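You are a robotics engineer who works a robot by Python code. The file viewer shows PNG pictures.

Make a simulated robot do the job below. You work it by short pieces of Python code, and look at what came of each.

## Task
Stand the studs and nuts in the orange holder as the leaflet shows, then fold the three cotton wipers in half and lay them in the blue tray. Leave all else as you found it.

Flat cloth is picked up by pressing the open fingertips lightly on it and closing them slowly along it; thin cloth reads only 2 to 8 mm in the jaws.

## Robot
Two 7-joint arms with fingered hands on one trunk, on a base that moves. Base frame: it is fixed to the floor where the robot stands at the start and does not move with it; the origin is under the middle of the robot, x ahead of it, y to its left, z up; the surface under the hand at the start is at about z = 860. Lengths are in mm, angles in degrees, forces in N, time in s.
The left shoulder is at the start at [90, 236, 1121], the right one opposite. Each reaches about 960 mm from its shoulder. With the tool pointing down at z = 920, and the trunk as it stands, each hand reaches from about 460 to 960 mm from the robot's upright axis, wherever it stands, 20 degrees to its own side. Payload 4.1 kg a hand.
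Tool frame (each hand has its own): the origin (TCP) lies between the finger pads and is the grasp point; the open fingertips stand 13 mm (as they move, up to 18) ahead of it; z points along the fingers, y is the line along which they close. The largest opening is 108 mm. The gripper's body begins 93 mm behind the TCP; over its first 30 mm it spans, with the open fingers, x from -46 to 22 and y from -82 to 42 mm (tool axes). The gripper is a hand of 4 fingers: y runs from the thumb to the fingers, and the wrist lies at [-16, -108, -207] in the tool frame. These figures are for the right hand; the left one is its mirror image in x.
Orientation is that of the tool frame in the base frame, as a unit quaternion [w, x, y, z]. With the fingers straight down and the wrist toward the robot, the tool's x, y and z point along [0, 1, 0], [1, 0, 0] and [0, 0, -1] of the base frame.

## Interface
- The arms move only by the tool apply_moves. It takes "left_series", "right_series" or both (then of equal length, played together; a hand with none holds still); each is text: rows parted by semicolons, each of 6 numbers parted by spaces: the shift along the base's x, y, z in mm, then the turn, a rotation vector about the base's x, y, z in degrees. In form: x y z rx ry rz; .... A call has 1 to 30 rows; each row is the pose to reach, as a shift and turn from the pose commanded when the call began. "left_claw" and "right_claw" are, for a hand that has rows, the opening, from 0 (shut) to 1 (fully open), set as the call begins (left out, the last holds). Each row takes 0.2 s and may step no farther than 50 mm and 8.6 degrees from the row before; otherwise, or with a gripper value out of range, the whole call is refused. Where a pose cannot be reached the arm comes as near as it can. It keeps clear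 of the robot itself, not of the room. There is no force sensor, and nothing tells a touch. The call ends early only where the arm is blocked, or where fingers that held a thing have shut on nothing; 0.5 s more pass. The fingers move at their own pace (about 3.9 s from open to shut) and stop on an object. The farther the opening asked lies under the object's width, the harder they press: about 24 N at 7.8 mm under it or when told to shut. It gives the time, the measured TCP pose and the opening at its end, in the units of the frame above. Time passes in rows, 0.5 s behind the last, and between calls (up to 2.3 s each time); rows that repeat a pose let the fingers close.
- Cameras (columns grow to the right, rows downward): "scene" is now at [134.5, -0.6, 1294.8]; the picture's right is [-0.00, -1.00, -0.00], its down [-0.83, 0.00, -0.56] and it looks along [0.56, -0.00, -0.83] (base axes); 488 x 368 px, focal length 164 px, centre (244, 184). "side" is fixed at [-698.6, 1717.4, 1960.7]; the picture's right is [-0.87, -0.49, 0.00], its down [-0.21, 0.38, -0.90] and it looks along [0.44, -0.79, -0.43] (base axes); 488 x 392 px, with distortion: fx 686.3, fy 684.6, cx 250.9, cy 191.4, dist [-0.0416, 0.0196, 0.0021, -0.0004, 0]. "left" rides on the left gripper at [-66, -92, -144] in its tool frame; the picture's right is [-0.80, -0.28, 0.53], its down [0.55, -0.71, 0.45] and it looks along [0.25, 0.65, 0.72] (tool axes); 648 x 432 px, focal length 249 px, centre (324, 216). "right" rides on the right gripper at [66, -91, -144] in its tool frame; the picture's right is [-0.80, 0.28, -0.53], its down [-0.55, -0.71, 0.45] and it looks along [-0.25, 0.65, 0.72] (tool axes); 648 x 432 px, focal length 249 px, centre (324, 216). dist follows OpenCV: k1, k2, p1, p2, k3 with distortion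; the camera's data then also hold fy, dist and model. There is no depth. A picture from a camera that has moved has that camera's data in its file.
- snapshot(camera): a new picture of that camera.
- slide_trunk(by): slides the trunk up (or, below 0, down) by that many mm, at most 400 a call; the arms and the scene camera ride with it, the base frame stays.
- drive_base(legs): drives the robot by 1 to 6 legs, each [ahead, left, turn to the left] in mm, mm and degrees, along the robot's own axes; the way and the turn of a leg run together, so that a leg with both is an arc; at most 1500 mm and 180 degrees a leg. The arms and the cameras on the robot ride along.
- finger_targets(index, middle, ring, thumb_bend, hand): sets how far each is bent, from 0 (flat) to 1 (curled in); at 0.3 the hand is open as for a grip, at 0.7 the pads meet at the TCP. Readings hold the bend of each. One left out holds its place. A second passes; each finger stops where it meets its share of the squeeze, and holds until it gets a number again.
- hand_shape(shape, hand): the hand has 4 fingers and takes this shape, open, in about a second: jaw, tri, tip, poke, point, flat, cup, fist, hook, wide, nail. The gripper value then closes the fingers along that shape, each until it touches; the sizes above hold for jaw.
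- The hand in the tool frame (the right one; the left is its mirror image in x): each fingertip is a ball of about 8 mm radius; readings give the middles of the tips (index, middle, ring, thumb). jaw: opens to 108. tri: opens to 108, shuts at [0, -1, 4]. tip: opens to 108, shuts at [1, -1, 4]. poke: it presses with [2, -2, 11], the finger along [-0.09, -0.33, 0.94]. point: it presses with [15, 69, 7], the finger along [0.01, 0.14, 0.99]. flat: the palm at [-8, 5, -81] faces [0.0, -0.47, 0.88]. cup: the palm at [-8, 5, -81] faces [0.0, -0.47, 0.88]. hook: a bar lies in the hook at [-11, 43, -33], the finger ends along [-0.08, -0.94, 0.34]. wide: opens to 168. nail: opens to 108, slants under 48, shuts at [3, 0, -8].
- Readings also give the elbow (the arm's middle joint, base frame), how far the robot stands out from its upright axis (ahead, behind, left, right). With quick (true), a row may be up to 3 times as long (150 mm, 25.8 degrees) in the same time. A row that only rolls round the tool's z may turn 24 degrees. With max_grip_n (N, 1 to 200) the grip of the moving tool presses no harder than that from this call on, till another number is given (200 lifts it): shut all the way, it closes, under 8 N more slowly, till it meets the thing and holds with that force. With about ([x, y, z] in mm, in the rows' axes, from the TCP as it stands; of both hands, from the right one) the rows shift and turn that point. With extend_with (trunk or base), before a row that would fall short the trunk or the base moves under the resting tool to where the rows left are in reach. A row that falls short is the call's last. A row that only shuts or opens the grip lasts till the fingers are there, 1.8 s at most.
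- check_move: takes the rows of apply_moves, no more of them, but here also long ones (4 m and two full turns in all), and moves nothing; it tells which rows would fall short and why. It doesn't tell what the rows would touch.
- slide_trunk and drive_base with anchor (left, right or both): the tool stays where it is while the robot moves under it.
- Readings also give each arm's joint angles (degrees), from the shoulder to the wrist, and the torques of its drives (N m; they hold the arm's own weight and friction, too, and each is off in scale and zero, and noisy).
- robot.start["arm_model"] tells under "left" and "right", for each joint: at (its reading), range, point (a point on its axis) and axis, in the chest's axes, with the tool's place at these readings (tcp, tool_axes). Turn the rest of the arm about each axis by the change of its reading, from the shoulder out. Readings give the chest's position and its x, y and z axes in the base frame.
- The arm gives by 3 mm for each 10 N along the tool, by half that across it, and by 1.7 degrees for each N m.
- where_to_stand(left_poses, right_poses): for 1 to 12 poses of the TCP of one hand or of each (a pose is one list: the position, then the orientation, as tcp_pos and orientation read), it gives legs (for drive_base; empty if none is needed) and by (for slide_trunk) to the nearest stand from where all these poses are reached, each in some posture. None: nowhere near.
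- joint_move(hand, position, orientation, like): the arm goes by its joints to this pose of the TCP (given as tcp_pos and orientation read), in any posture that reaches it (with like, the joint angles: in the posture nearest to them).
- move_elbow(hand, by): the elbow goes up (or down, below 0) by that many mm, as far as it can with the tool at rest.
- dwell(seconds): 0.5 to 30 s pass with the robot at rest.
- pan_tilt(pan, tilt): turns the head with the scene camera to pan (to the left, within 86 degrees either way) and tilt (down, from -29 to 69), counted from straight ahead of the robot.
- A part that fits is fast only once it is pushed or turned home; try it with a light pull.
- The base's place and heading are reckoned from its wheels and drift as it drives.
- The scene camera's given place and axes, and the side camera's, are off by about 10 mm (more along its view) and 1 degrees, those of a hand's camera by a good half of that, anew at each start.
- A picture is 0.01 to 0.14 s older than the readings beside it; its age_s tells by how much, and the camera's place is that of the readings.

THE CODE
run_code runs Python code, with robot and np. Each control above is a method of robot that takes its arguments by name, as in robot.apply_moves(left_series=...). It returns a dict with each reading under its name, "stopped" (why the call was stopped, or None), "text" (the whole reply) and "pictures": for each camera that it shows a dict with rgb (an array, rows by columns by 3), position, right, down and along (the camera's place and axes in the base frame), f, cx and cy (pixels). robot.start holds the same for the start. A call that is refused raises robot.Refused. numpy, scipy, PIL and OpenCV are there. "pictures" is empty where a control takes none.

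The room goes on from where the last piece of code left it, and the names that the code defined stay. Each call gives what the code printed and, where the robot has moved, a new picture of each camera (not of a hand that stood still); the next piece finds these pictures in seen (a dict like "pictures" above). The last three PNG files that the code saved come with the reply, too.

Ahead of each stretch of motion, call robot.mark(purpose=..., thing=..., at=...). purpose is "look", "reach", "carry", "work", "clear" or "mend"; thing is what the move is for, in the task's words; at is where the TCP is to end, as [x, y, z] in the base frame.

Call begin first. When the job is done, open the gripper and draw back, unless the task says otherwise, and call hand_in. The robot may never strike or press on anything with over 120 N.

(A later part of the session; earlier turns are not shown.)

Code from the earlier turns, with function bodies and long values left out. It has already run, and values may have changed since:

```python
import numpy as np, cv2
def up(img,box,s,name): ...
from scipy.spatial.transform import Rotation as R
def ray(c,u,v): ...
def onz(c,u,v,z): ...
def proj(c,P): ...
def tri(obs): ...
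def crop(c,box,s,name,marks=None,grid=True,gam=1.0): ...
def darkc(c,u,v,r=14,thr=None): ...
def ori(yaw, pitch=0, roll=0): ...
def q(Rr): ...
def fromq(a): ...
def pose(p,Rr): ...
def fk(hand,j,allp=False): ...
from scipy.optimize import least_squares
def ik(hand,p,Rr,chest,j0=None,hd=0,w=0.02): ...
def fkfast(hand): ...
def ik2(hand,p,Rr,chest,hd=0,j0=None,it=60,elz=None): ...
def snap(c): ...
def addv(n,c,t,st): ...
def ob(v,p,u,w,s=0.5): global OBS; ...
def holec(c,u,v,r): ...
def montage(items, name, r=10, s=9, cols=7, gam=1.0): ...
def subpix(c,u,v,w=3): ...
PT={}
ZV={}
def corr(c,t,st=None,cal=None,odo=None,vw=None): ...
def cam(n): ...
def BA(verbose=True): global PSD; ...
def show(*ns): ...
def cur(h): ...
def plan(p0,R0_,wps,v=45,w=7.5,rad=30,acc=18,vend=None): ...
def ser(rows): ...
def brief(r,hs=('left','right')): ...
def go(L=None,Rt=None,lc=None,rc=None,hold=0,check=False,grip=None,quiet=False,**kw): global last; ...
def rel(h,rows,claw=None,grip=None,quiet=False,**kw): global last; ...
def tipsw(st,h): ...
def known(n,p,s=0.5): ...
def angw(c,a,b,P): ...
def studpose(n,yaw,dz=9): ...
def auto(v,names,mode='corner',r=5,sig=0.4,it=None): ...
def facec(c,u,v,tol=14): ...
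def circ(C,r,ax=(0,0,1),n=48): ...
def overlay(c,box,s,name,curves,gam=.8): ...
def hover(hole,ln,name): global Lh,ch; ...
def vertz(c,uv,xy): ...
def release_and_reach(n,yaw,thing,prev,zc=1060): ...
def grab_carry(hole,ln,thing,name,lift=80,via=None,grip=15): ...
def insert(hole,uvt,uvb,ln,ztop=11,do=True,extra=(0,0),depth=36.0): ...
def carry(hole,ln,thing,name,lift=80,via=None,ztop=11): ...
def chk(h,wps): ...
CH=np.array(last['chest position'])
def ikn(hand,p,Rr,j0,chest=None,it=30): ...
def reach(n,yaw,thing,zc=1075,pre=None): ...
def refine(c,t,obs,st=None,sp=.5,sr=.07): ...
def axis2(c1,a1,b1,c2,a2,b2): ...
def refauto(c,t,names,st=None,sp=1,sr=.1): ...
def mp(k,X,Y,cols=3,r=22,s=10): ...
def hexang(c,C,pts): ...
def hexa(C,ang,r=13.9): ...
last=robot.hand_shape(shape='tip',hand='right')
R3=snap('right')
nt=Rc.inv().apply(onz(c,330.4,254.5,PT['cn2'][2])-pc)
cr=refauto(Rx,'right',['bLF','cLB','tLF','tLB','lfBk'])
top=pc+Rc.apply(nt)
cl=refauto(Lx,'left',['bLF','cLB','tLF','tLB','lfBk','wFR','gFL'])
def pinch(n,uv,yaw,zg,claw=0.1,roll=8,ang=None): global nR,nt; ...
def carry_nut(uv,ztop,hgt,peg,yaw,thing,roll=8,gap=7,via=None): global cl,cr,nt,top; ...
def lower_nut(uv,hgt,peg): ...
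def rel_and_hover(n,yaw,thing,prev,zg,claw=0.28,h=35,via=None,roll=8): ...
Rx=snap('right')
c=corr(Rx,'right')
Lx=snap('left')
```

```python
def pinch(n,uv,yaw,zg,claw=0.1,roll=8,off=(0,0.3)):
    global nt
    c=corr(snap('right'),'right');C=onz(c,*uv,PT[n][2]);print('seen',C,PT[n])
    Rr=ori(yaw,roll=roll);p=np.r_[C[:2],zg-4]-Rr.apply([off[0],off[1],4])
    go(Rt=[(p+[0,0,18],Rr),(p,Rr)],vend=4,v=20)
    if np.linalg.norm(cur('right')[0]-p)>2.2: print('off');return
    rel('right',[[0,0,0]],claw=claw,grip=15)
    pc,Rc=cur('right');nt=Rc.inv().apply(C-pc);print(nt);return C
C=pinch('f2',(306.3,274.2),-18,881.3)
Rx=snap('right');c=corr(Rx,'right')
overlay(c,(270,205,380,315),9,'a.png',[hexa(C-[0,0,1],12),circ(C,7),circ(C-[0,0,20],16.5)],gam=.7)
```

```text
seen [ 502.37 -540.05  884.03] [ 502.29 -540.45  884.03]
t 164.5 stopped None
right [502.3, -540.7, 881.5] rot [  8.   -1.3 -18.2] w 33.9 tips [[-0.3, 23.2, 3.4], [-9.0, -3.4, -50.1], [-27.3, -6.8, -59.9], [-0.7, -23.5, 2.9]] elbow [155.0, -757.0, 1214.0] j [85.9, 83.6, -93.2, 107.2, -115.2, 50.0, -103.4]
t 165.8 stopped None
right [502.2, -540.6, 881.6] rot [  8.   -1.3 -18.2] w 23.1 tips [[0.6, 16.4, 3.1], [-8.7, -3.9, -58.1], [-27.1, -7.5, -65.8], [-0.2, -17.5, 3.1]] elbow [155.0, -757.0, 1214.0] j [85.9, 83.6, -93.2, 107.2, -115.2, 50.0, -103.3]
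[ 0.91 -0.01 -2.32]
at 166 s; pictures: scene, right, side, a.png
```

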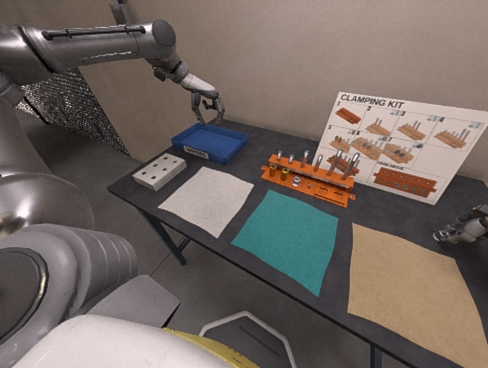

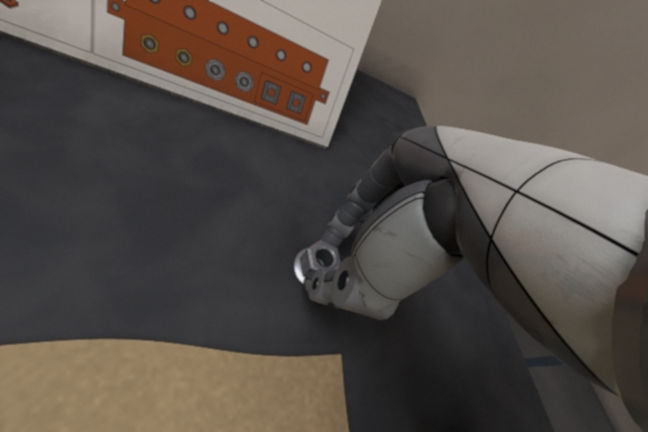

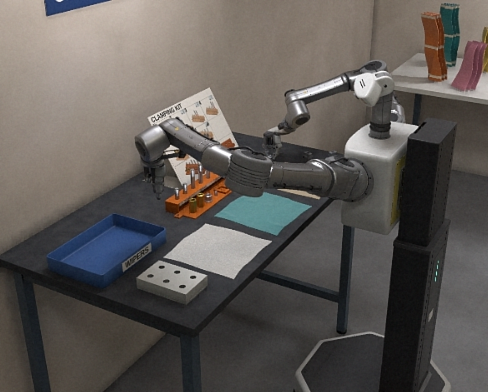

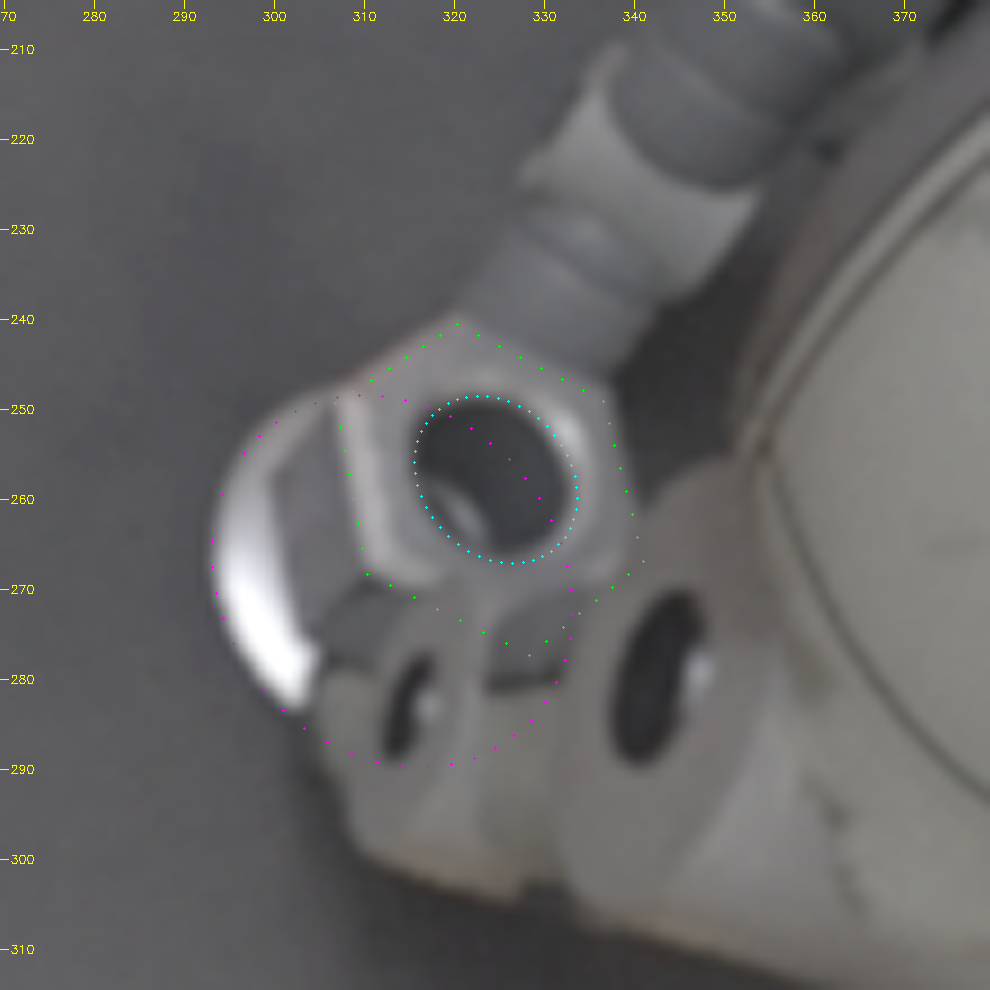

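```python
carry_nut((324.2,257.3),884,22.5,'p4',-57,'flange nut',via=[(np.array([490,-330,955]),ori(-44,roll=8))])
```

```text
[ 1.29  0.03 -2.24]
t 168.9 stopped None
right [518.6, -153.9, 911.7] rot [  7.2  -4.  -56.7] w 22.5 tips [[0.2, 15.8, 5.0], [-9.8, -3.4, -62.7], [-27.2, -3.9, -71.5], [-0.2, -17.5, 3.1]] elbow [349.0, -401.0, 1210.0] j [102.0, 21.5, -88.8, 77.2, -106.5, 97.7, -46.1]
[('lfBk', array([-0.1, -0.7]), array([ 0., -0.]))]
[('bLF', array([0.5, 0.1]), array([ 0.1, -0.2])), ('cLB', array([0.2, 0.2]), array([-0.1, -0. ])), ('tLF', array([0.4, 0.4]), array([0.1, 0.2])), ('tLB', array([0.6, 0.4]), array([0.2, 0.1])), ('lfBk', array([0.2, 0.3]), array([-0.,  0.])), ('wFR', array([ 0.3, -0.1]), array([-0.1, -0.4])), ('gFL', array([0.3, 0.5]), array([-0. ,  0.2]))]
at 169 s; pictures: scene, right, side, a.png, b.png
```

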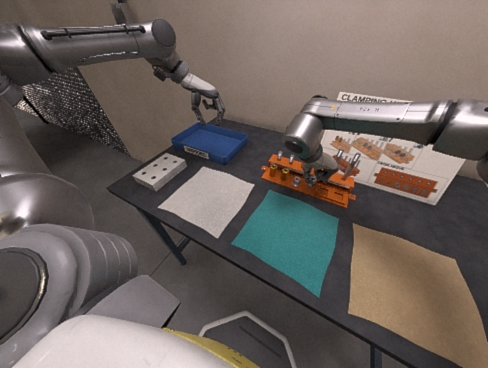

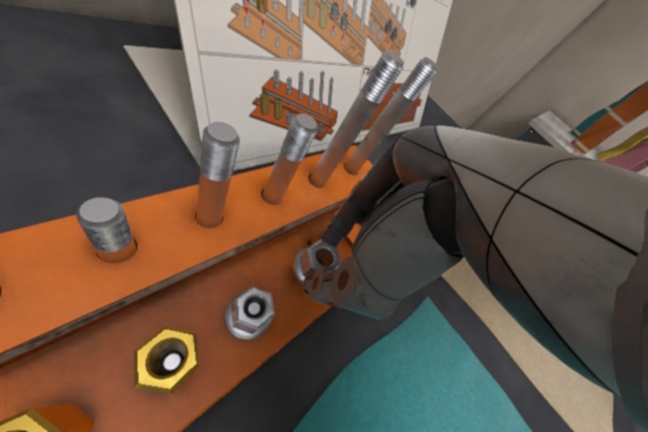

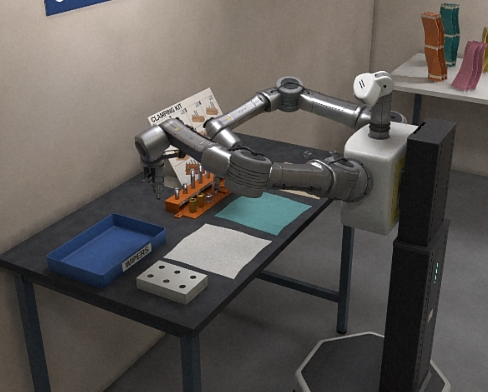

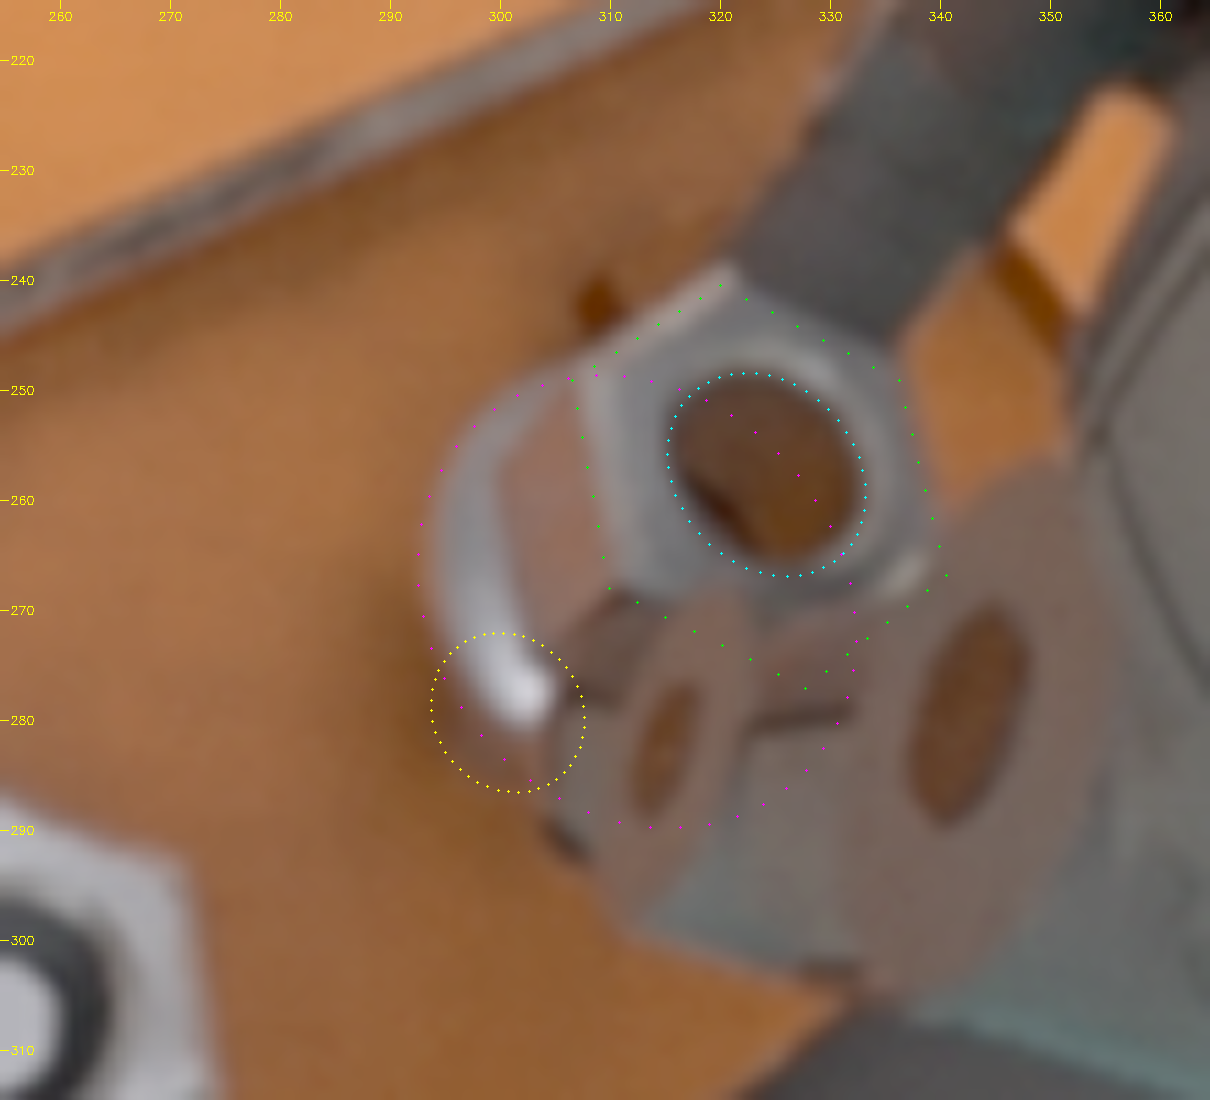

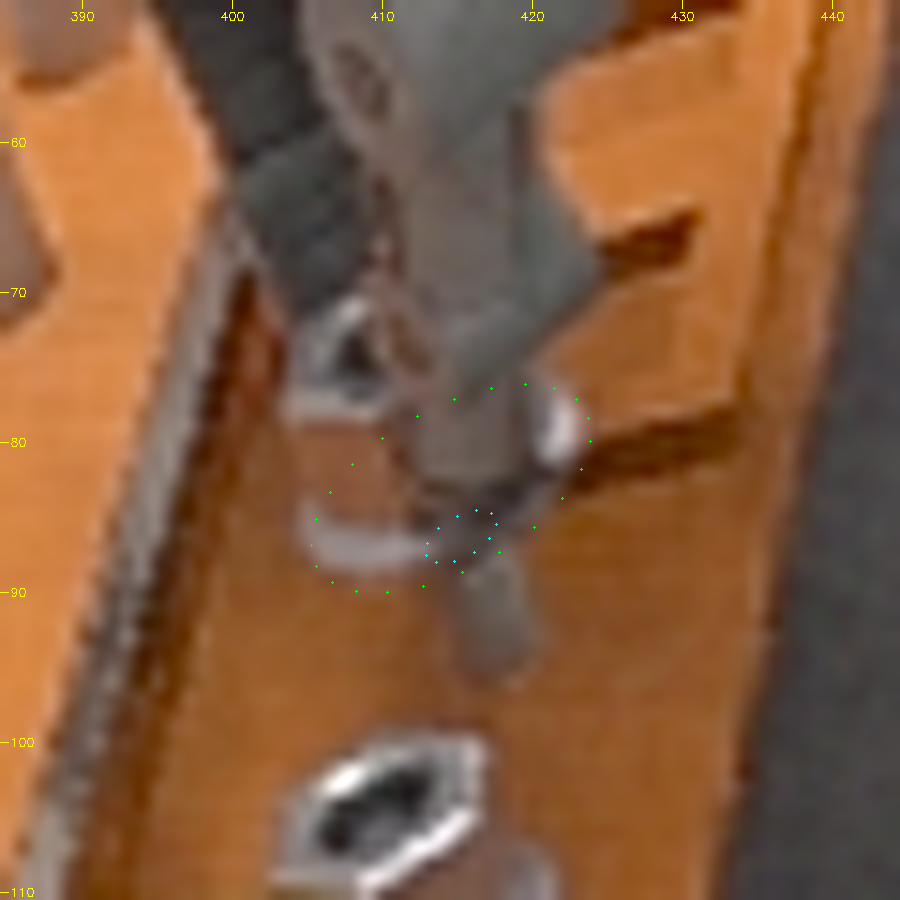

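```python
Rx=snap('right');o=[('p3',*facec(Rx,254,307,25)[:2]),('p2',*facec(Rx,172,360,25)[:2]),('lfBk',*subpix(Rx,123,45))]
print(o,proj(corr(Rx,'right'),[PT['p3'],PT['p2']]))
cr=refine(Rx,'right',o,sp=1,sr=.1)
addv('R6',Rx,'right',1)
for a in o: ob('R6',*a,.5)
lower_nut((324.2,257.0),22.5,'p4')
```

```text
[('p3', np.float64(253.6144578313253), np.float64(307.9156626506024)), ('p2', np.float64(171.40816326530611), np.float64(361.4829931972789)), ('lfBk', np.float32(122.77164), np.float32(45.274612))] [[253.52 306.84]
 [171.8  359.66]]
[ 520.12 -153.58  914.1 ] [-0.04 -0.48] 24.681988286160163
t 170.8 stopped None
right [519.0, -154.7, 887.3] rot [  7.3  -4.1 -56.7] w 23.0 tips [[0.2, 15.8, 5.0], [-9.8, -3.4, -62.7], [-27.2, -3.9, -71.5], [0.5, -17.1, 2.1]] elbow [351.0, -399.0, 1196.0] j [100.2, 20.6, -89.9, 77.1, -107.9, 96.2, -44.9]
[23.07, 8.18, 7.98, -1.58, -0.03, 0.18, 0.03]
at 171 s; pictures: scene, right, side, b.png, a.png
```

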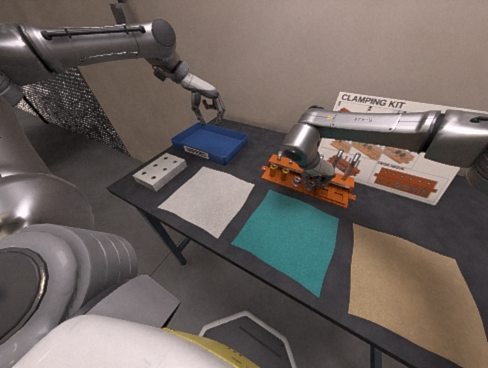

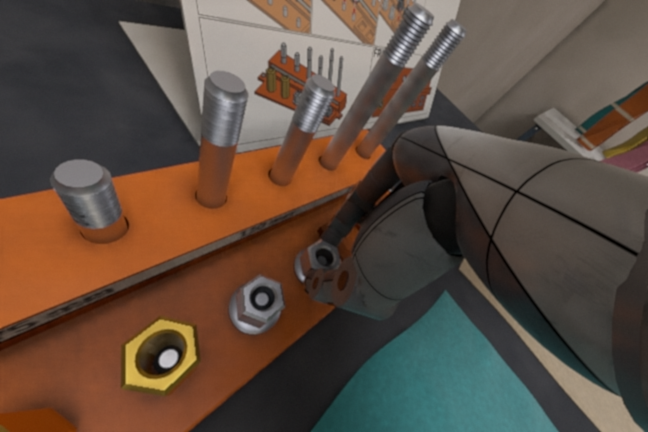

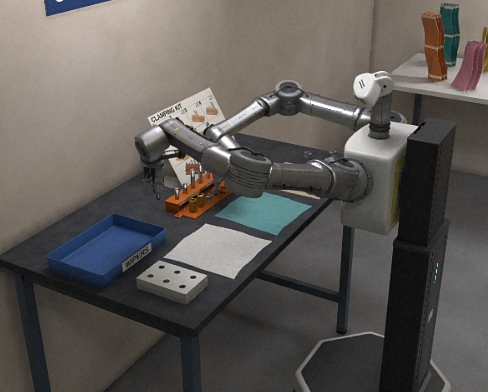

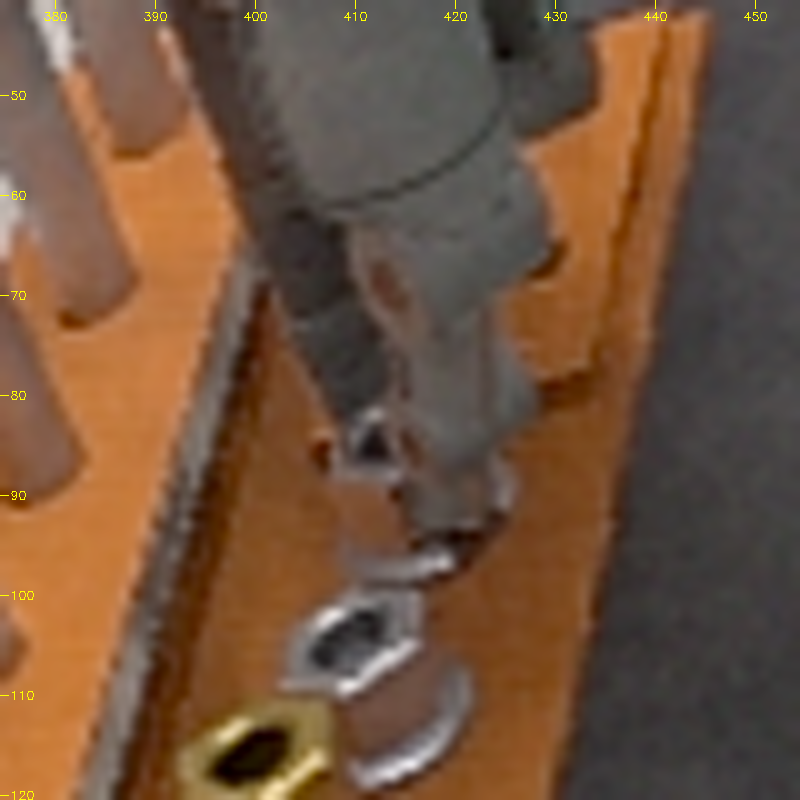

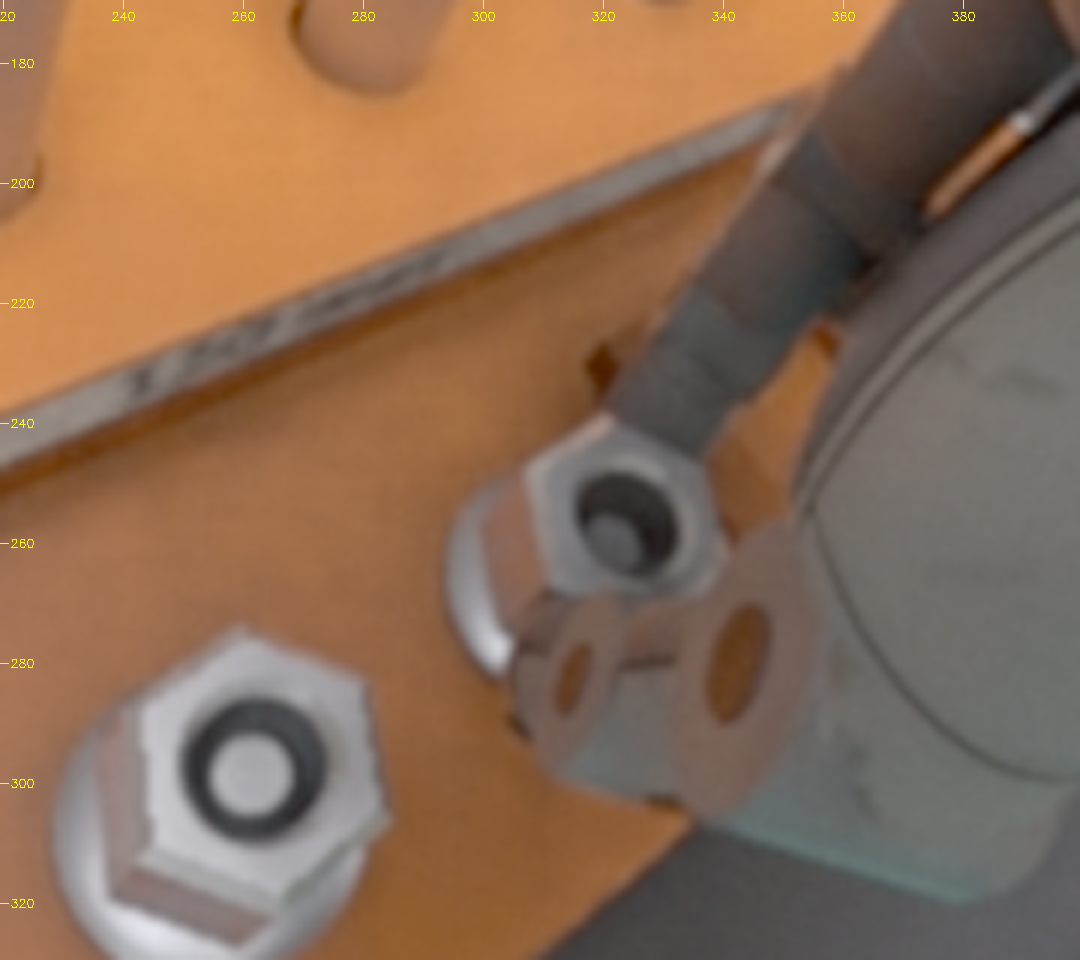

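```python
crop(R3,(20,0,220,140),6,'a.png',gam=.8)
p0,R0c=cur('right')
K5=(PT['k5LB']+PT['k5RB']+PT['k5LF']+PT['k5RF'])/4;K6=(PT['k6LB']+PT['k6RB']+PT['k6LF']+PT['k6RF'])/4;print(K5,K6)
for roll in (8,18):
    print(roll)
    Ra=ori(-110,roll=roll);Rb=ori(-89.5,roll=roll);Rc_=ori(-23,roll=roll)
    chk('right',[(p0+[-25,-25,70],R0c),(PT['t1']+[0,0,70],Ra),(PT['t1'],Ra),(PT['t1']+[0,0,70],Ra),(K5+[0,0,70],Rb),(K5+[0,0,10],Rb),(K5+[0,0,70],Rb),(PT['t2']+[0,0,70],Rc_),(PT['t2'],Rc_),(PT['t2']+[0,0,70],Rc_),(K6+[0,0,70],Rb),(K6+[0,0,10],Rb)])
    for P_,R_ in [(PT['t1'],Ra),(K5+[0,0,10],Rb),(PT['t2'],Rc_),(K6+[0,0,10],Rb)]:
        print(ik2('right',P_,R_,CH,j0=last['right_joint angles']))
```

```text
[ 520.45 -203.98  875.11] [ 520.73 -254.3   875.11]
8
every row is in reach
right fingertips at the last pose, as now bent (base frame): [[521.0, -272.0, 881.0], [503.0, -252.0, 946.0], [484.0, -251.0, 952.0], [521.0, -238.0, 883.0]]
(array([ 101.18,   79.35, -114.86,  107.96,  -99.43,   92.81,  -22.62]), np.float64(2.2576087114395501e-13), np.float64(22.19222413606218), array([ 176.32, -731.85, 1256.33]))
(array([ 110.72,   15.47, -115.21,   64.57,  -75.57,   91.22,  -27.08]), np.float64(2.458195158557195e-13), np.float64(23.776715286591653), array([ 334.46, -353.56, 1243.84]))
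(array([  76.52,  122.46,  -98.62,  122.54, -108.08,   33.39, -124.12]), np.float64(4.228690836645117e-13), np.float64(21.463911756829987), array([ -96.56, -789.  , 1247.88]))
(array([ 110.  ,   22.44, -115.07,   71.81,  -78.95,   89.75,  -26.15]), np.float64(4.644469874584541e-13), np.float64(25.246445649879817), array([ 337.91, -399.23, 1253.79]))
18
every row is in reach
right fingertips at the last pose, as now bent (base frame): [[522.0, -272.0, 881.0], [492.0, -252.0, 942.0], [473.0, -251.0, 944.0], [521.0, -238.0, 883.0]]
(array([ 100.79,   80.44, -114.25,  114.75, -107.31,   92.29,  -11.31]), np.float64(1.6425961990864202e-13), np.float64(22.713299003402696), array([ 170.48, -736.16, 1255.14]))
(array([ 111.58,   16.4 , -113.71,   72.06,  -83.22,   88.72,  -14.57]), np.float64(3.7334385549655444e-13), np.float64(26.28167097243427), array([ 332.7 , -357.21, 1251.93]))
(array([  69.27,  124.27, -100.76,  118.4 ,  -88.08,   17.68, -141.11]), np.float64(3.680622185089889e-11), np.float64(22.728779140374897), array([-107.04, -783.88, 1255.98]))
(array([ 110.69,   23.29, -113.81,   79.09,  -86.7 ,   87.6 ,  -13.59]), np.float64(2.625432018895023e-13), np.float64(27.401978911859686), array([ 336.03, -402.93, 1260.31]))
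at 171 s; pictures: scene, side, a.png
```

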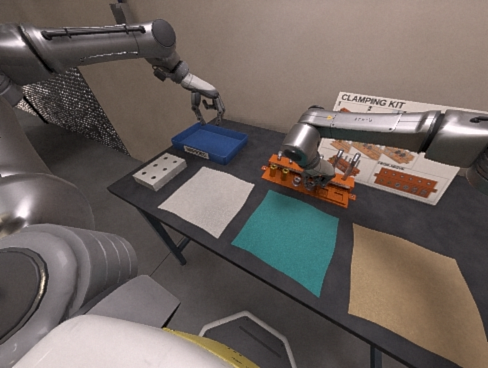

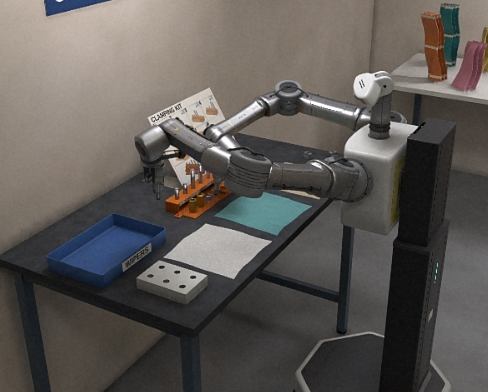

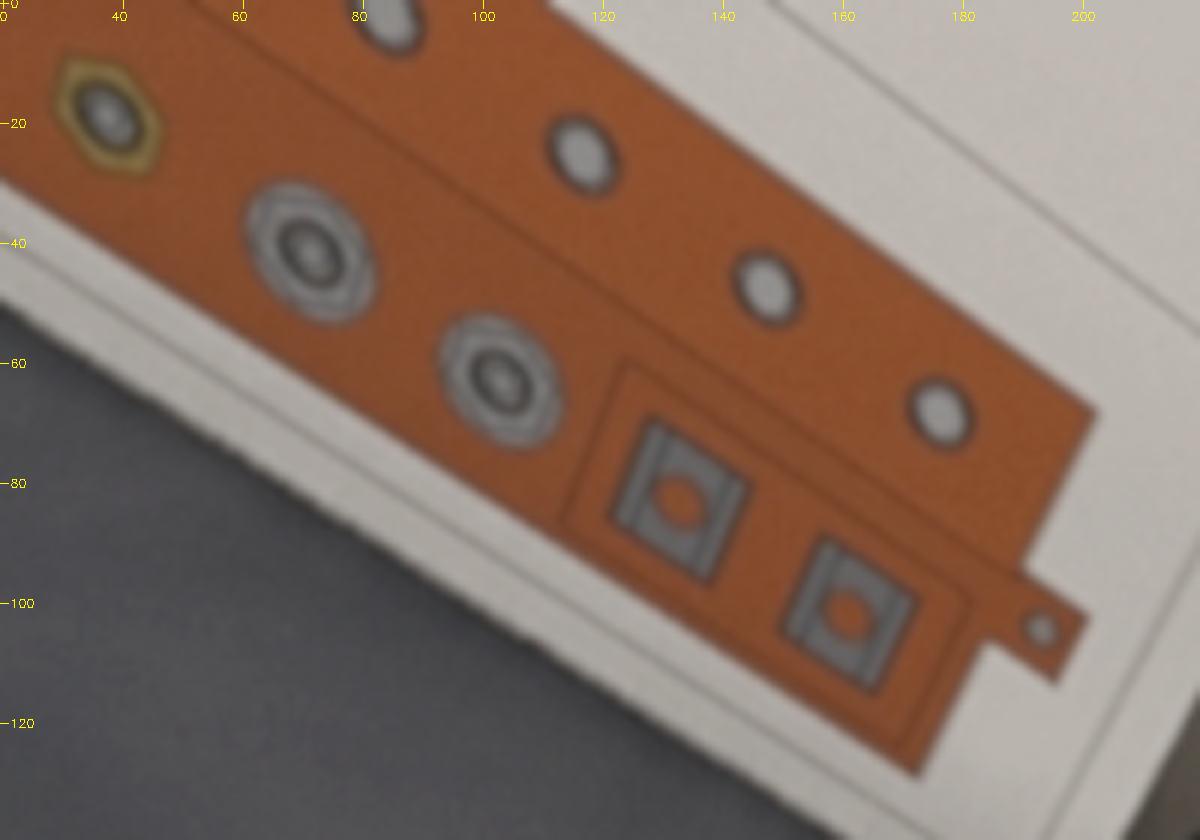

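```python
BA(False);show('t1','t2')
p,Rr=rel_and_hover('t1',-110,'T-nut','flange nut',884,claw=0.29,via=[(np.array([470,-330,958]),ori(-75,roll=11))],roll=15)
R7=snap('right');addv('R7',R7,'right',1);c=cam('R7')
def rect(C,ang,l,w,n=10):
    a=np.array([np.cos(np.radians(ang)),np.sin(np.radians(ang)),0]);b=np.array([-a[1],a[0],0])
    Pp=[np.array(C)+a*l/2*i+b*w/2*j for i,j in [(1,1),(1,-1),(-1,-1),(-1,1),(1,1)]];return np.vstack([np.linspace(Pp[i],Pp[i+1],n) for i in range(4)])
overlay(c,(260,220,370,330),11,'a.png',[rect(PT['t1'],-20,32,18),circ(PT['t1'],7)],gam=.6)
Lx=snap('left');crop(Lx,(340,20,460,190),6,'b.png',gam=.7)
```

```text
t1 [ 383.3 -645.2  886.3] +- [0.7 1.6 2.4]
t2 [ 299.7 -704.8  886.3] +- [2.2 4.7 2.5]
t 175.9 stopped None
right [381.9, -645.4, 919.4] rot [  10.3  -14.1 -109.4] w 32.1 tips [[-0.1, 23.1, 4.2], [-9.3, -4.5, -51.5], [-27.6, -7.4, -60.5], [-2.1, -24.5, 3.2]] elbow [149.0, -746.0, 1257.0] j [100.8, 84.2, -107.7, 114.0, -104.0, 97.6, -18.5]
at 176 s; pictures: scene, right, side, a.png, b.png
```

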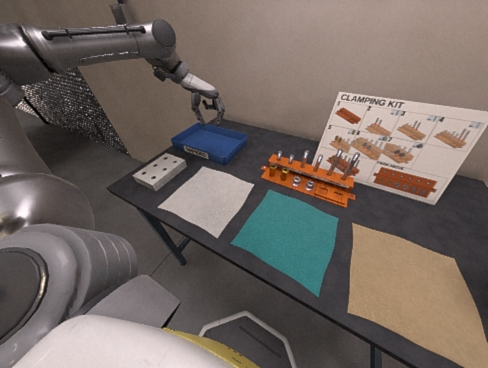

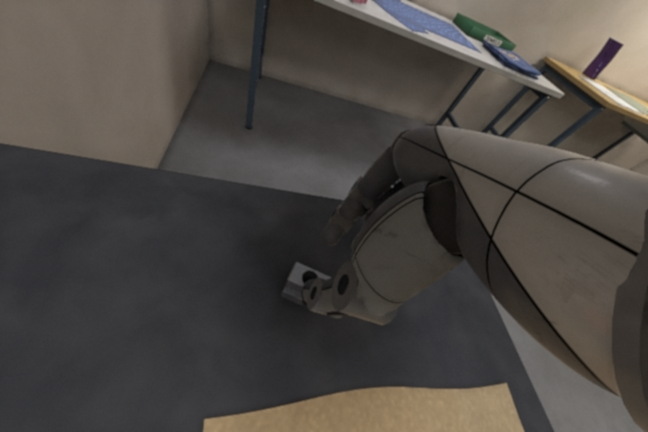

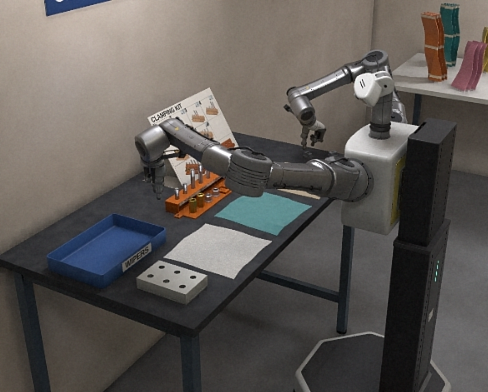

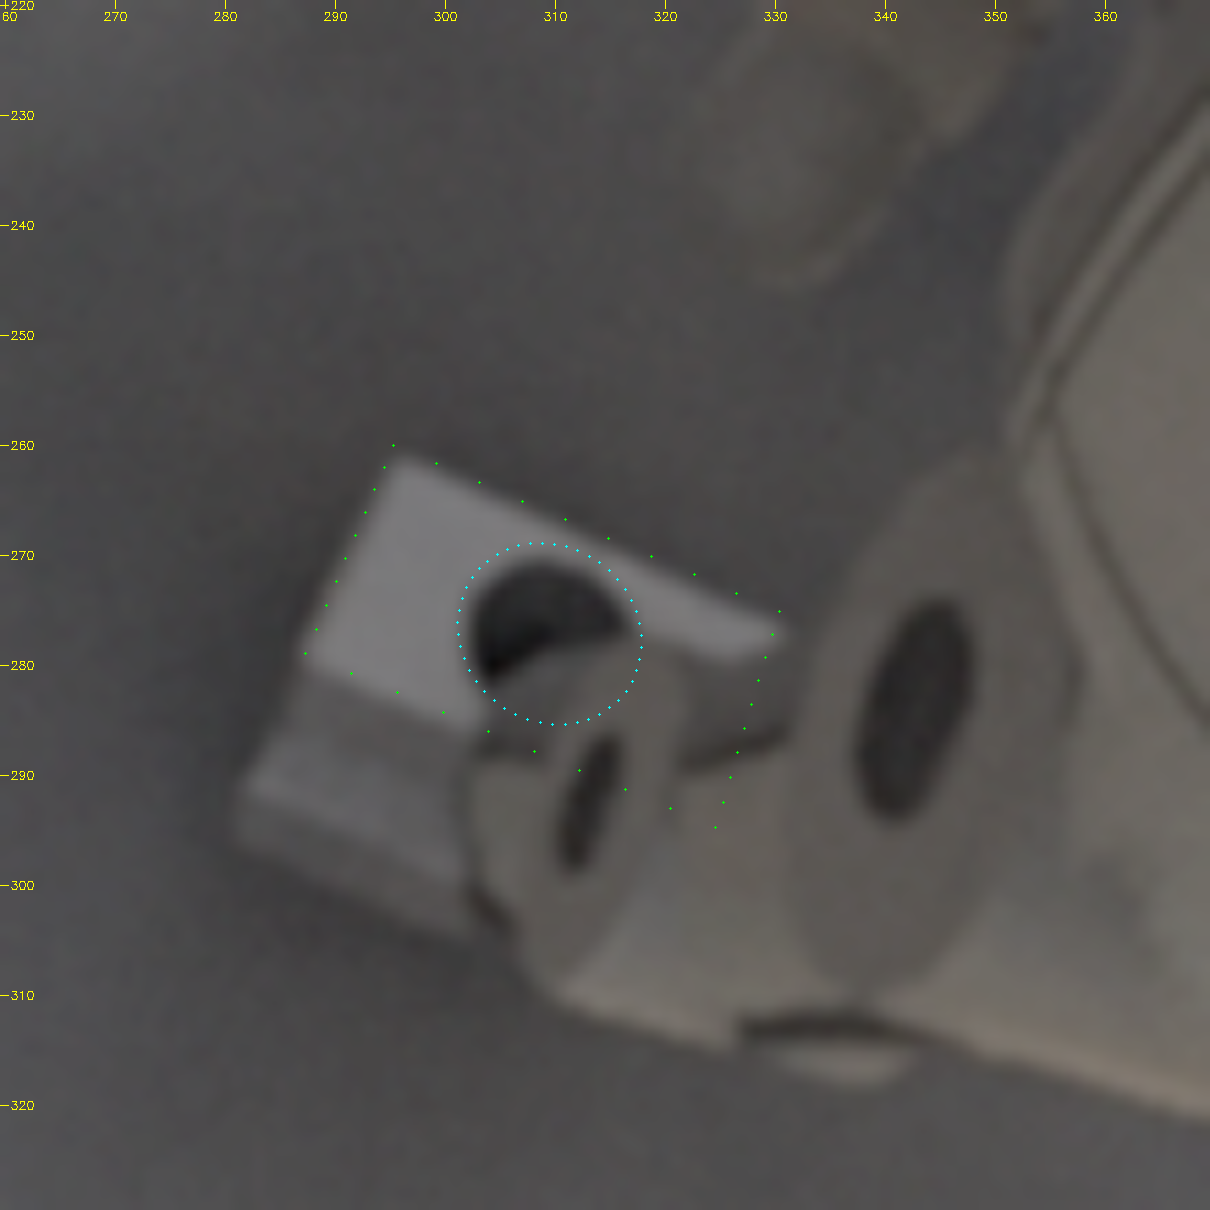

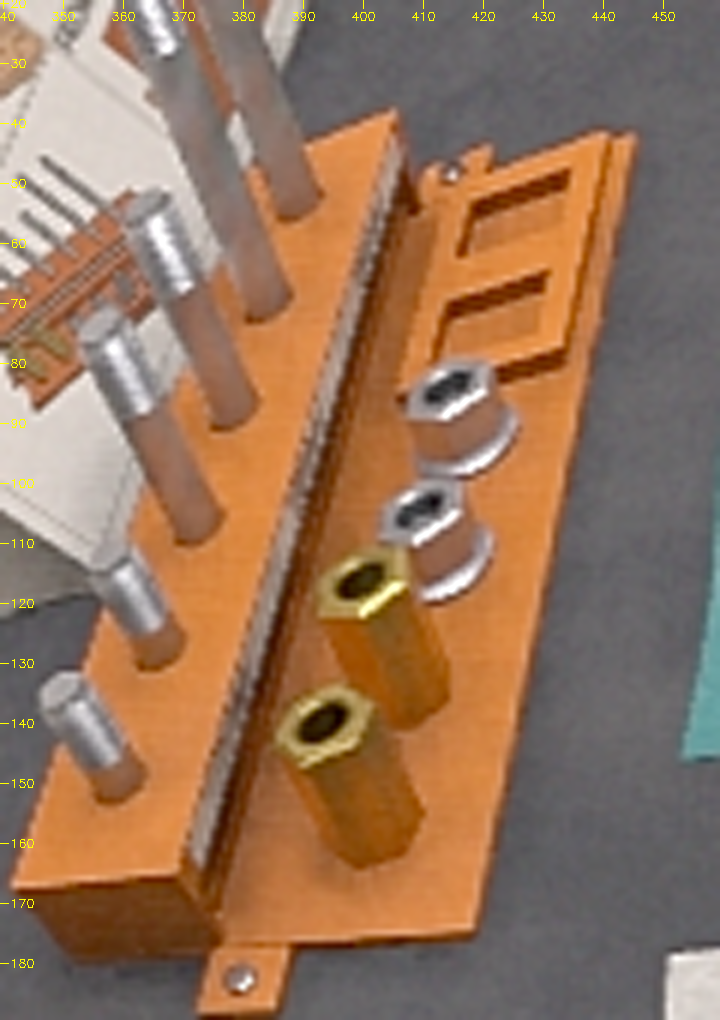

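```python
ob('R7','t1',309.3,277.8,.6);auto('R7',['yFR']);BA(False);show('t1')
def tpt(x,i,j,lev):
    cx,cy,a,L_,wn,wb,zt,zs,zb=x;a=np.radians(a);w=wn if lev in('t','si') else wb;z={'t':zt,'s':zs,'si':zs,'b':zb}[lev]
    return np.array([cx+np.cos(a)*L_/2*i-np.sin(a)*w/2*j,cy+np.sin(a)*L_/2*i+np.cos(a)*w/2*j,z])
ob_=[('R7',1,-1,'t',295.5,260.5),('R7',1,1,'t',287.3,279.3),('R7',-1,-1,'t',331.5,276.3),('R7',1,1,'s',281.5,291.5),('R7',1,1,'b',280.8,296.5),
('R2',1,-1,'t',*mp(6,385,1105)),('R2',1,1,'t',*mp(6,285,995)),('R2',-1,1,'t',*mp(6,110,1280)),('R2',1,1,'s',*mp(6,213,958)),('R2',-1,1,'s',*mp(6,42,1225))]
cs={n:cam(n) for n in('R7','R2')}
f=lambda x:np.r_[np.concatenate([proj(cs[o[0]],tpt(x,*o[1:4]))[0]-o[4:] for o in ob_]),(x[8]-861.7)/1]
s=least_squares(f,[383,-645,-20,32,18,28,886,873,861.7]);TN=s.x;print(TN,s.fun.round(1))
```

```text
t1 [ 383.5 -645.3  885.3] +- [0.6 1.  1.7]
[ 383.52 -644.38  -20.38   32.2    17.9    27.45  887.46  873.29  861.86] [ 0.2  0.1  0.3  0.3 -0.3 -0.1  0.5  0.  -1.3 -0.3 -0.1  0.   0.3  0.1  0.2 -0.2 -0.   0.2 -0.5  0.4  0.2]
at 176 s; pictures: none, as the robot has not moved
```

```python
C=np.array([383.5,-644.8,886.6]);Rr=ori(-110.4,roll=15);p=np.r_[C[:2],882]-Rr.apply([0,0,3.5])
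go(Rt=[(p+[0,0,18],Rr),(p,Rr)],vend=4,v=20)
Ra=snap('right')
if np.linalg.norm(cur('right')[0]-p)<2: rel('right',[[0,0,0]],claw=0.04,grip=15)
Rx=snap('right');c=corr(Rx,'right')
cv=[rect(C,-20.4,32,18),rect(np.r_[C[:2],873.5],-20.4,32,28),rect(np.r_[C[:2],861.7],-20.4,32,28)]
overlay(corr(Ra,'right'),(275,215,365,305),12,'a.png',cv,gam=.6);overlay(c,(275,215,365,305),12,'b.png',cv,gam=.6)
```

```text
t 176.8 stopped None
right [382.9, -644.0, 885.4] rot [  10.1  -14.9 -109.8] w 32.1 tips [[-0.1, 23.1, 4.2], [-9.3, -4.5, -51.5], [-27.6, -7.4, -60.5], [-2.1, -24.5, 3.2]] elbow [166.0, -742.0, 1243.0] j [96.9, 81.6, -108.3, 113.5, -106.2, 95.3, -14.6]
t 178.1 stopped None
right [382.9, -644.1, 884.7] rot [  10.   -14.8 -109.8] w 16.1 tips [[1.0, 14.3, 4.0], [-9.7, -3.9, -56.0], [-26.8, -6.8, -64.8], [0.5, -14.1, 2.9]] elbow [166.0, -742.0, 1243.0] j [96.8, 81.5, -108.4, 113.5, -106.3, 95.2, -14.6]
at 178 s; pictures: scene, right, side, a.png, b.png
```

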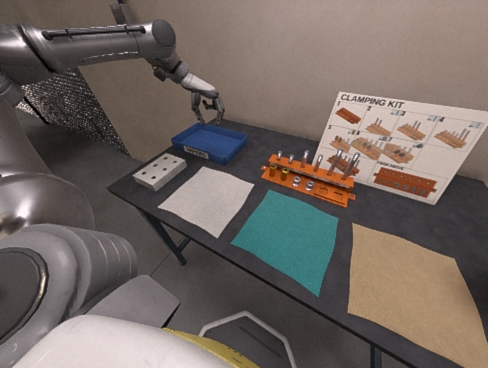

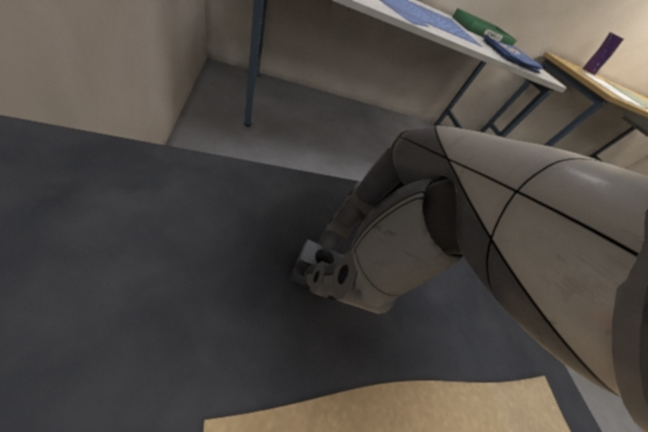

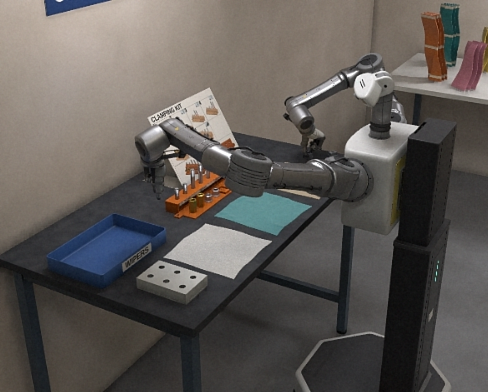

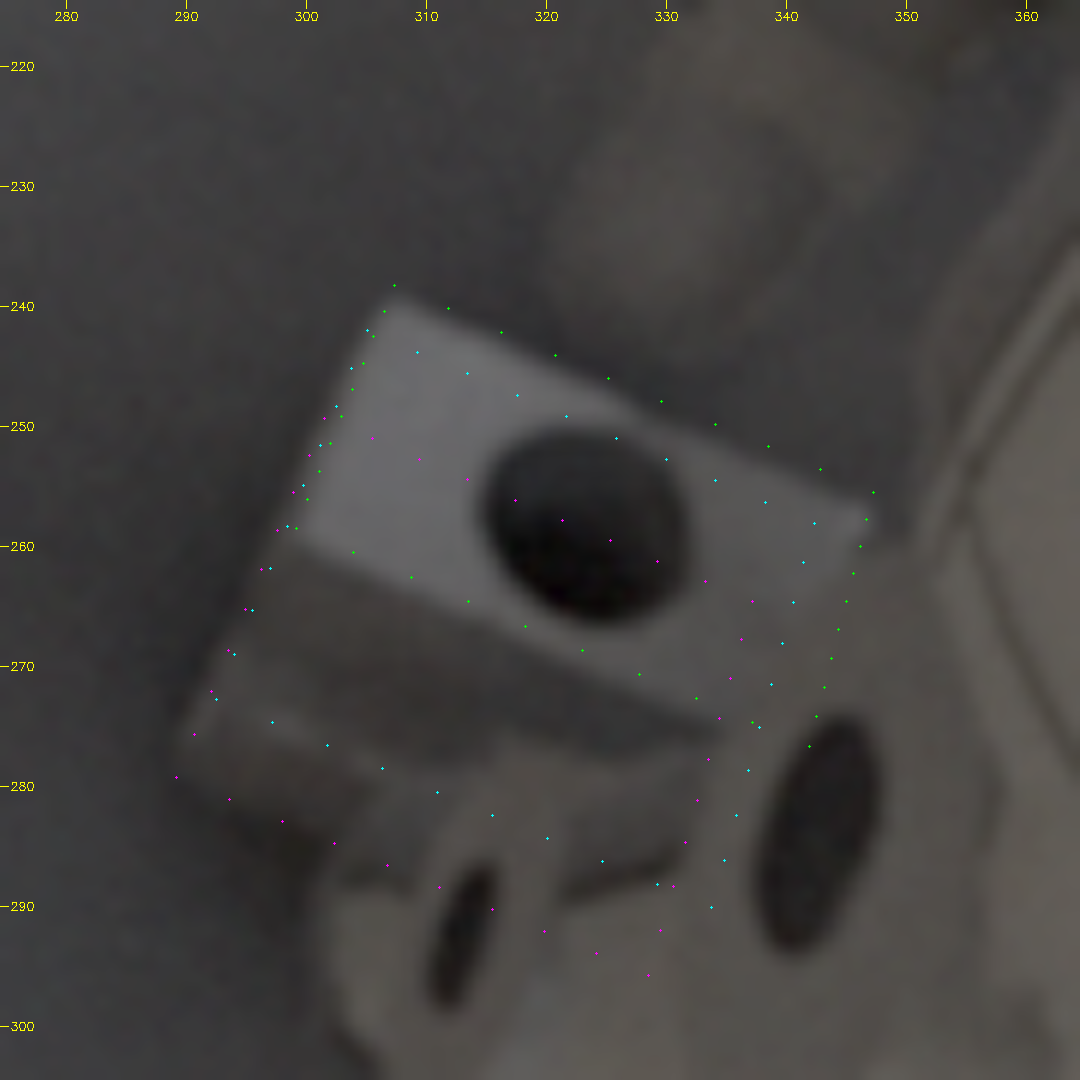

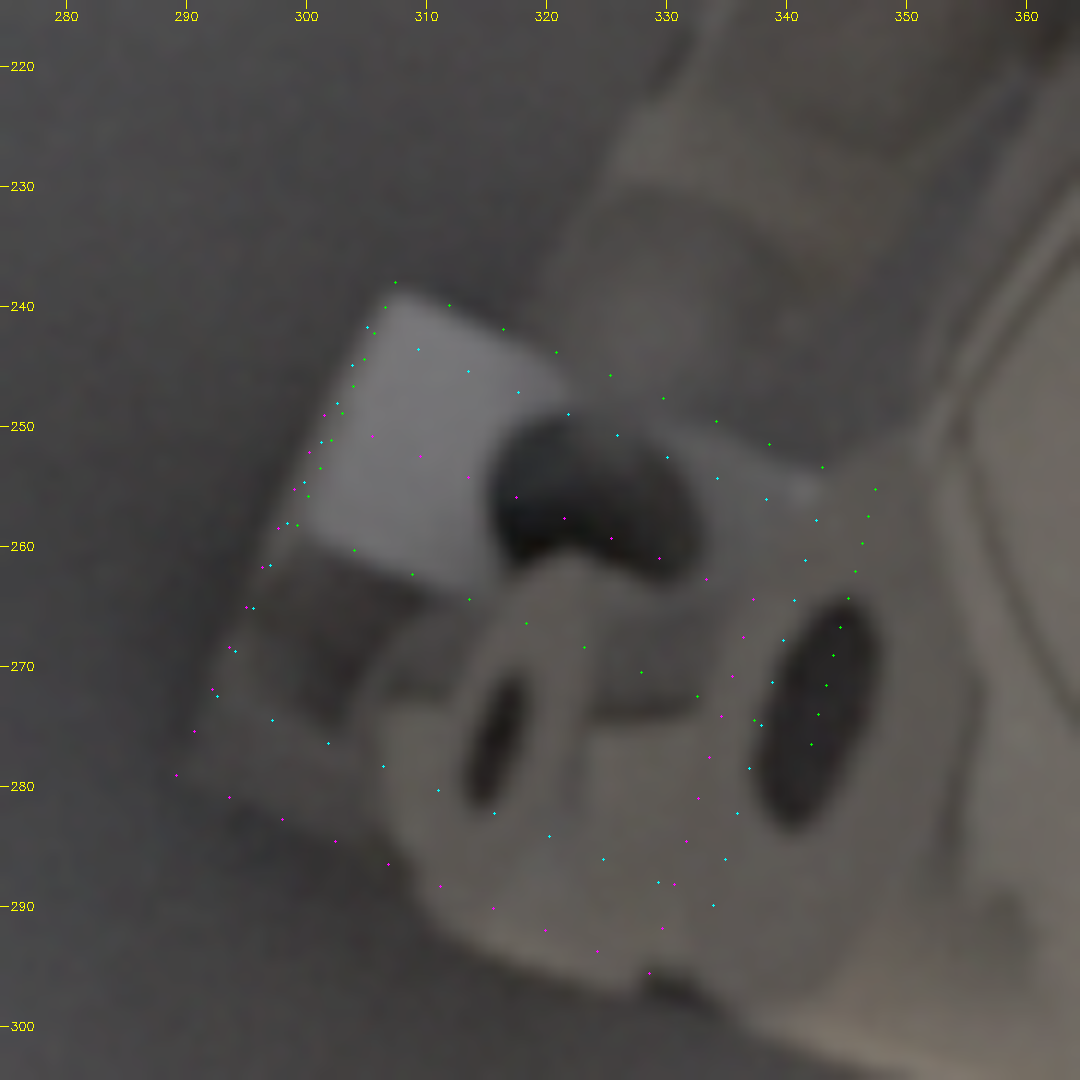

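```python
pc,Rc=cur('right')
Cn=onz(c,323.9,257.4,886.6);print(Cn)
def hold_T(Cn,ang):
    global nt,nR
    pc,Rc=cur('right');nt=Rc.inv().apply(Cn-pc);nR=Rc.inv()*R.from_euler('z',ang,degrees=True)
def Tmodel(top,Rn):
    def rr(z,w): return top+Rn.apply(rect([0,0,z],0,32,w))
    return [rr(0,18),rr(-13,28),rr(-24.9,28)]
def pocket(i): return np.vstack([np.linspace(PT[f'k{i}{a}'],PT[f'k{i}{b}'],12) for a,b in [('LB','RB'),('RB','RF'),('RF','LF'),('LF','LB')]])
def carry_T(K,via):
    pc,Rc=cur('right');Rp=R.from_euler('z',0.4,degrees=True)*nR.inv();tg=np.r_[K[:2],ZV['pk']+5+24.9]-Rp.apply(nt)
    robot.mark(purpose='carry',thing='T-nut',at=(tg-[0,0,13]).round(0).tolist())
    go(Rt=[(np.r_[pc[:2],945],Rc)]+via+[(tg+[-25,-25,40],Rp),(tg+[0,0,20],Rp),(tg,Rp)],rad=25,acc=14)
hold_T(Cn,-20.4)
carry_T(K5,[])
Rx=snap('right');pc,Rc=cur('right');cr=corr(Rx,'right');top=pc+Rc.apply(nt)
overlay(cr,(265,205,375,315),11,'a.png',Tmodel(top,Rc*nR)+[np.vstack([pocket(5),pocket(6)])],gam=.6)
Lx=snap('left');cl=refauto(Lx,'left',['bLF','cLB','tLF','tLB','lfBk','wFR','gFL'])
overlay(cl,(395,30,455,95),15,'b.png',Tmodel(top,Rc*nR)+[pocket(5)],gam=.7)
```

```text
[ 383.81 -644.23  886.6 ]
t 181.6 stopped None
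right [519.4, -204.2, 903.1] rot [ 11.6 -12.  -89.3] w 16.2 tips [[1.0, 14.3, 4.0], [-9.8, -3.1, -62.4], [-26.9, -4.6, -70.9], [0.5, -14.1, 2.9]] elbow [341.0, -382.0, 1235.0] j [107.5, 19.8, -103.3, 71.7, -89.2, 98.1, -17.4]
[('bLF', array([0.4, 0.1]), array([ 0. , -0.1])), ('cLB', array([0.1, 0.2]), array([-0.2, -0. ])), ('tLF', array([0.5, 0.4]), array([0.1, 0.2])), ('tLB', array([0.5, 0.3]), array([0.1, 0.1])), ('lfBk', array([0.3, 0.3]), array([0. , 0.1])), ('wFR', array([ 0.3, -0.1]), array([-0.1, -0.3])), ('gFL', array([0.4, 0.4]), array([0. , 0.2]))]
at 182 s; pictures: scene, right, side, a.png, b.png
```

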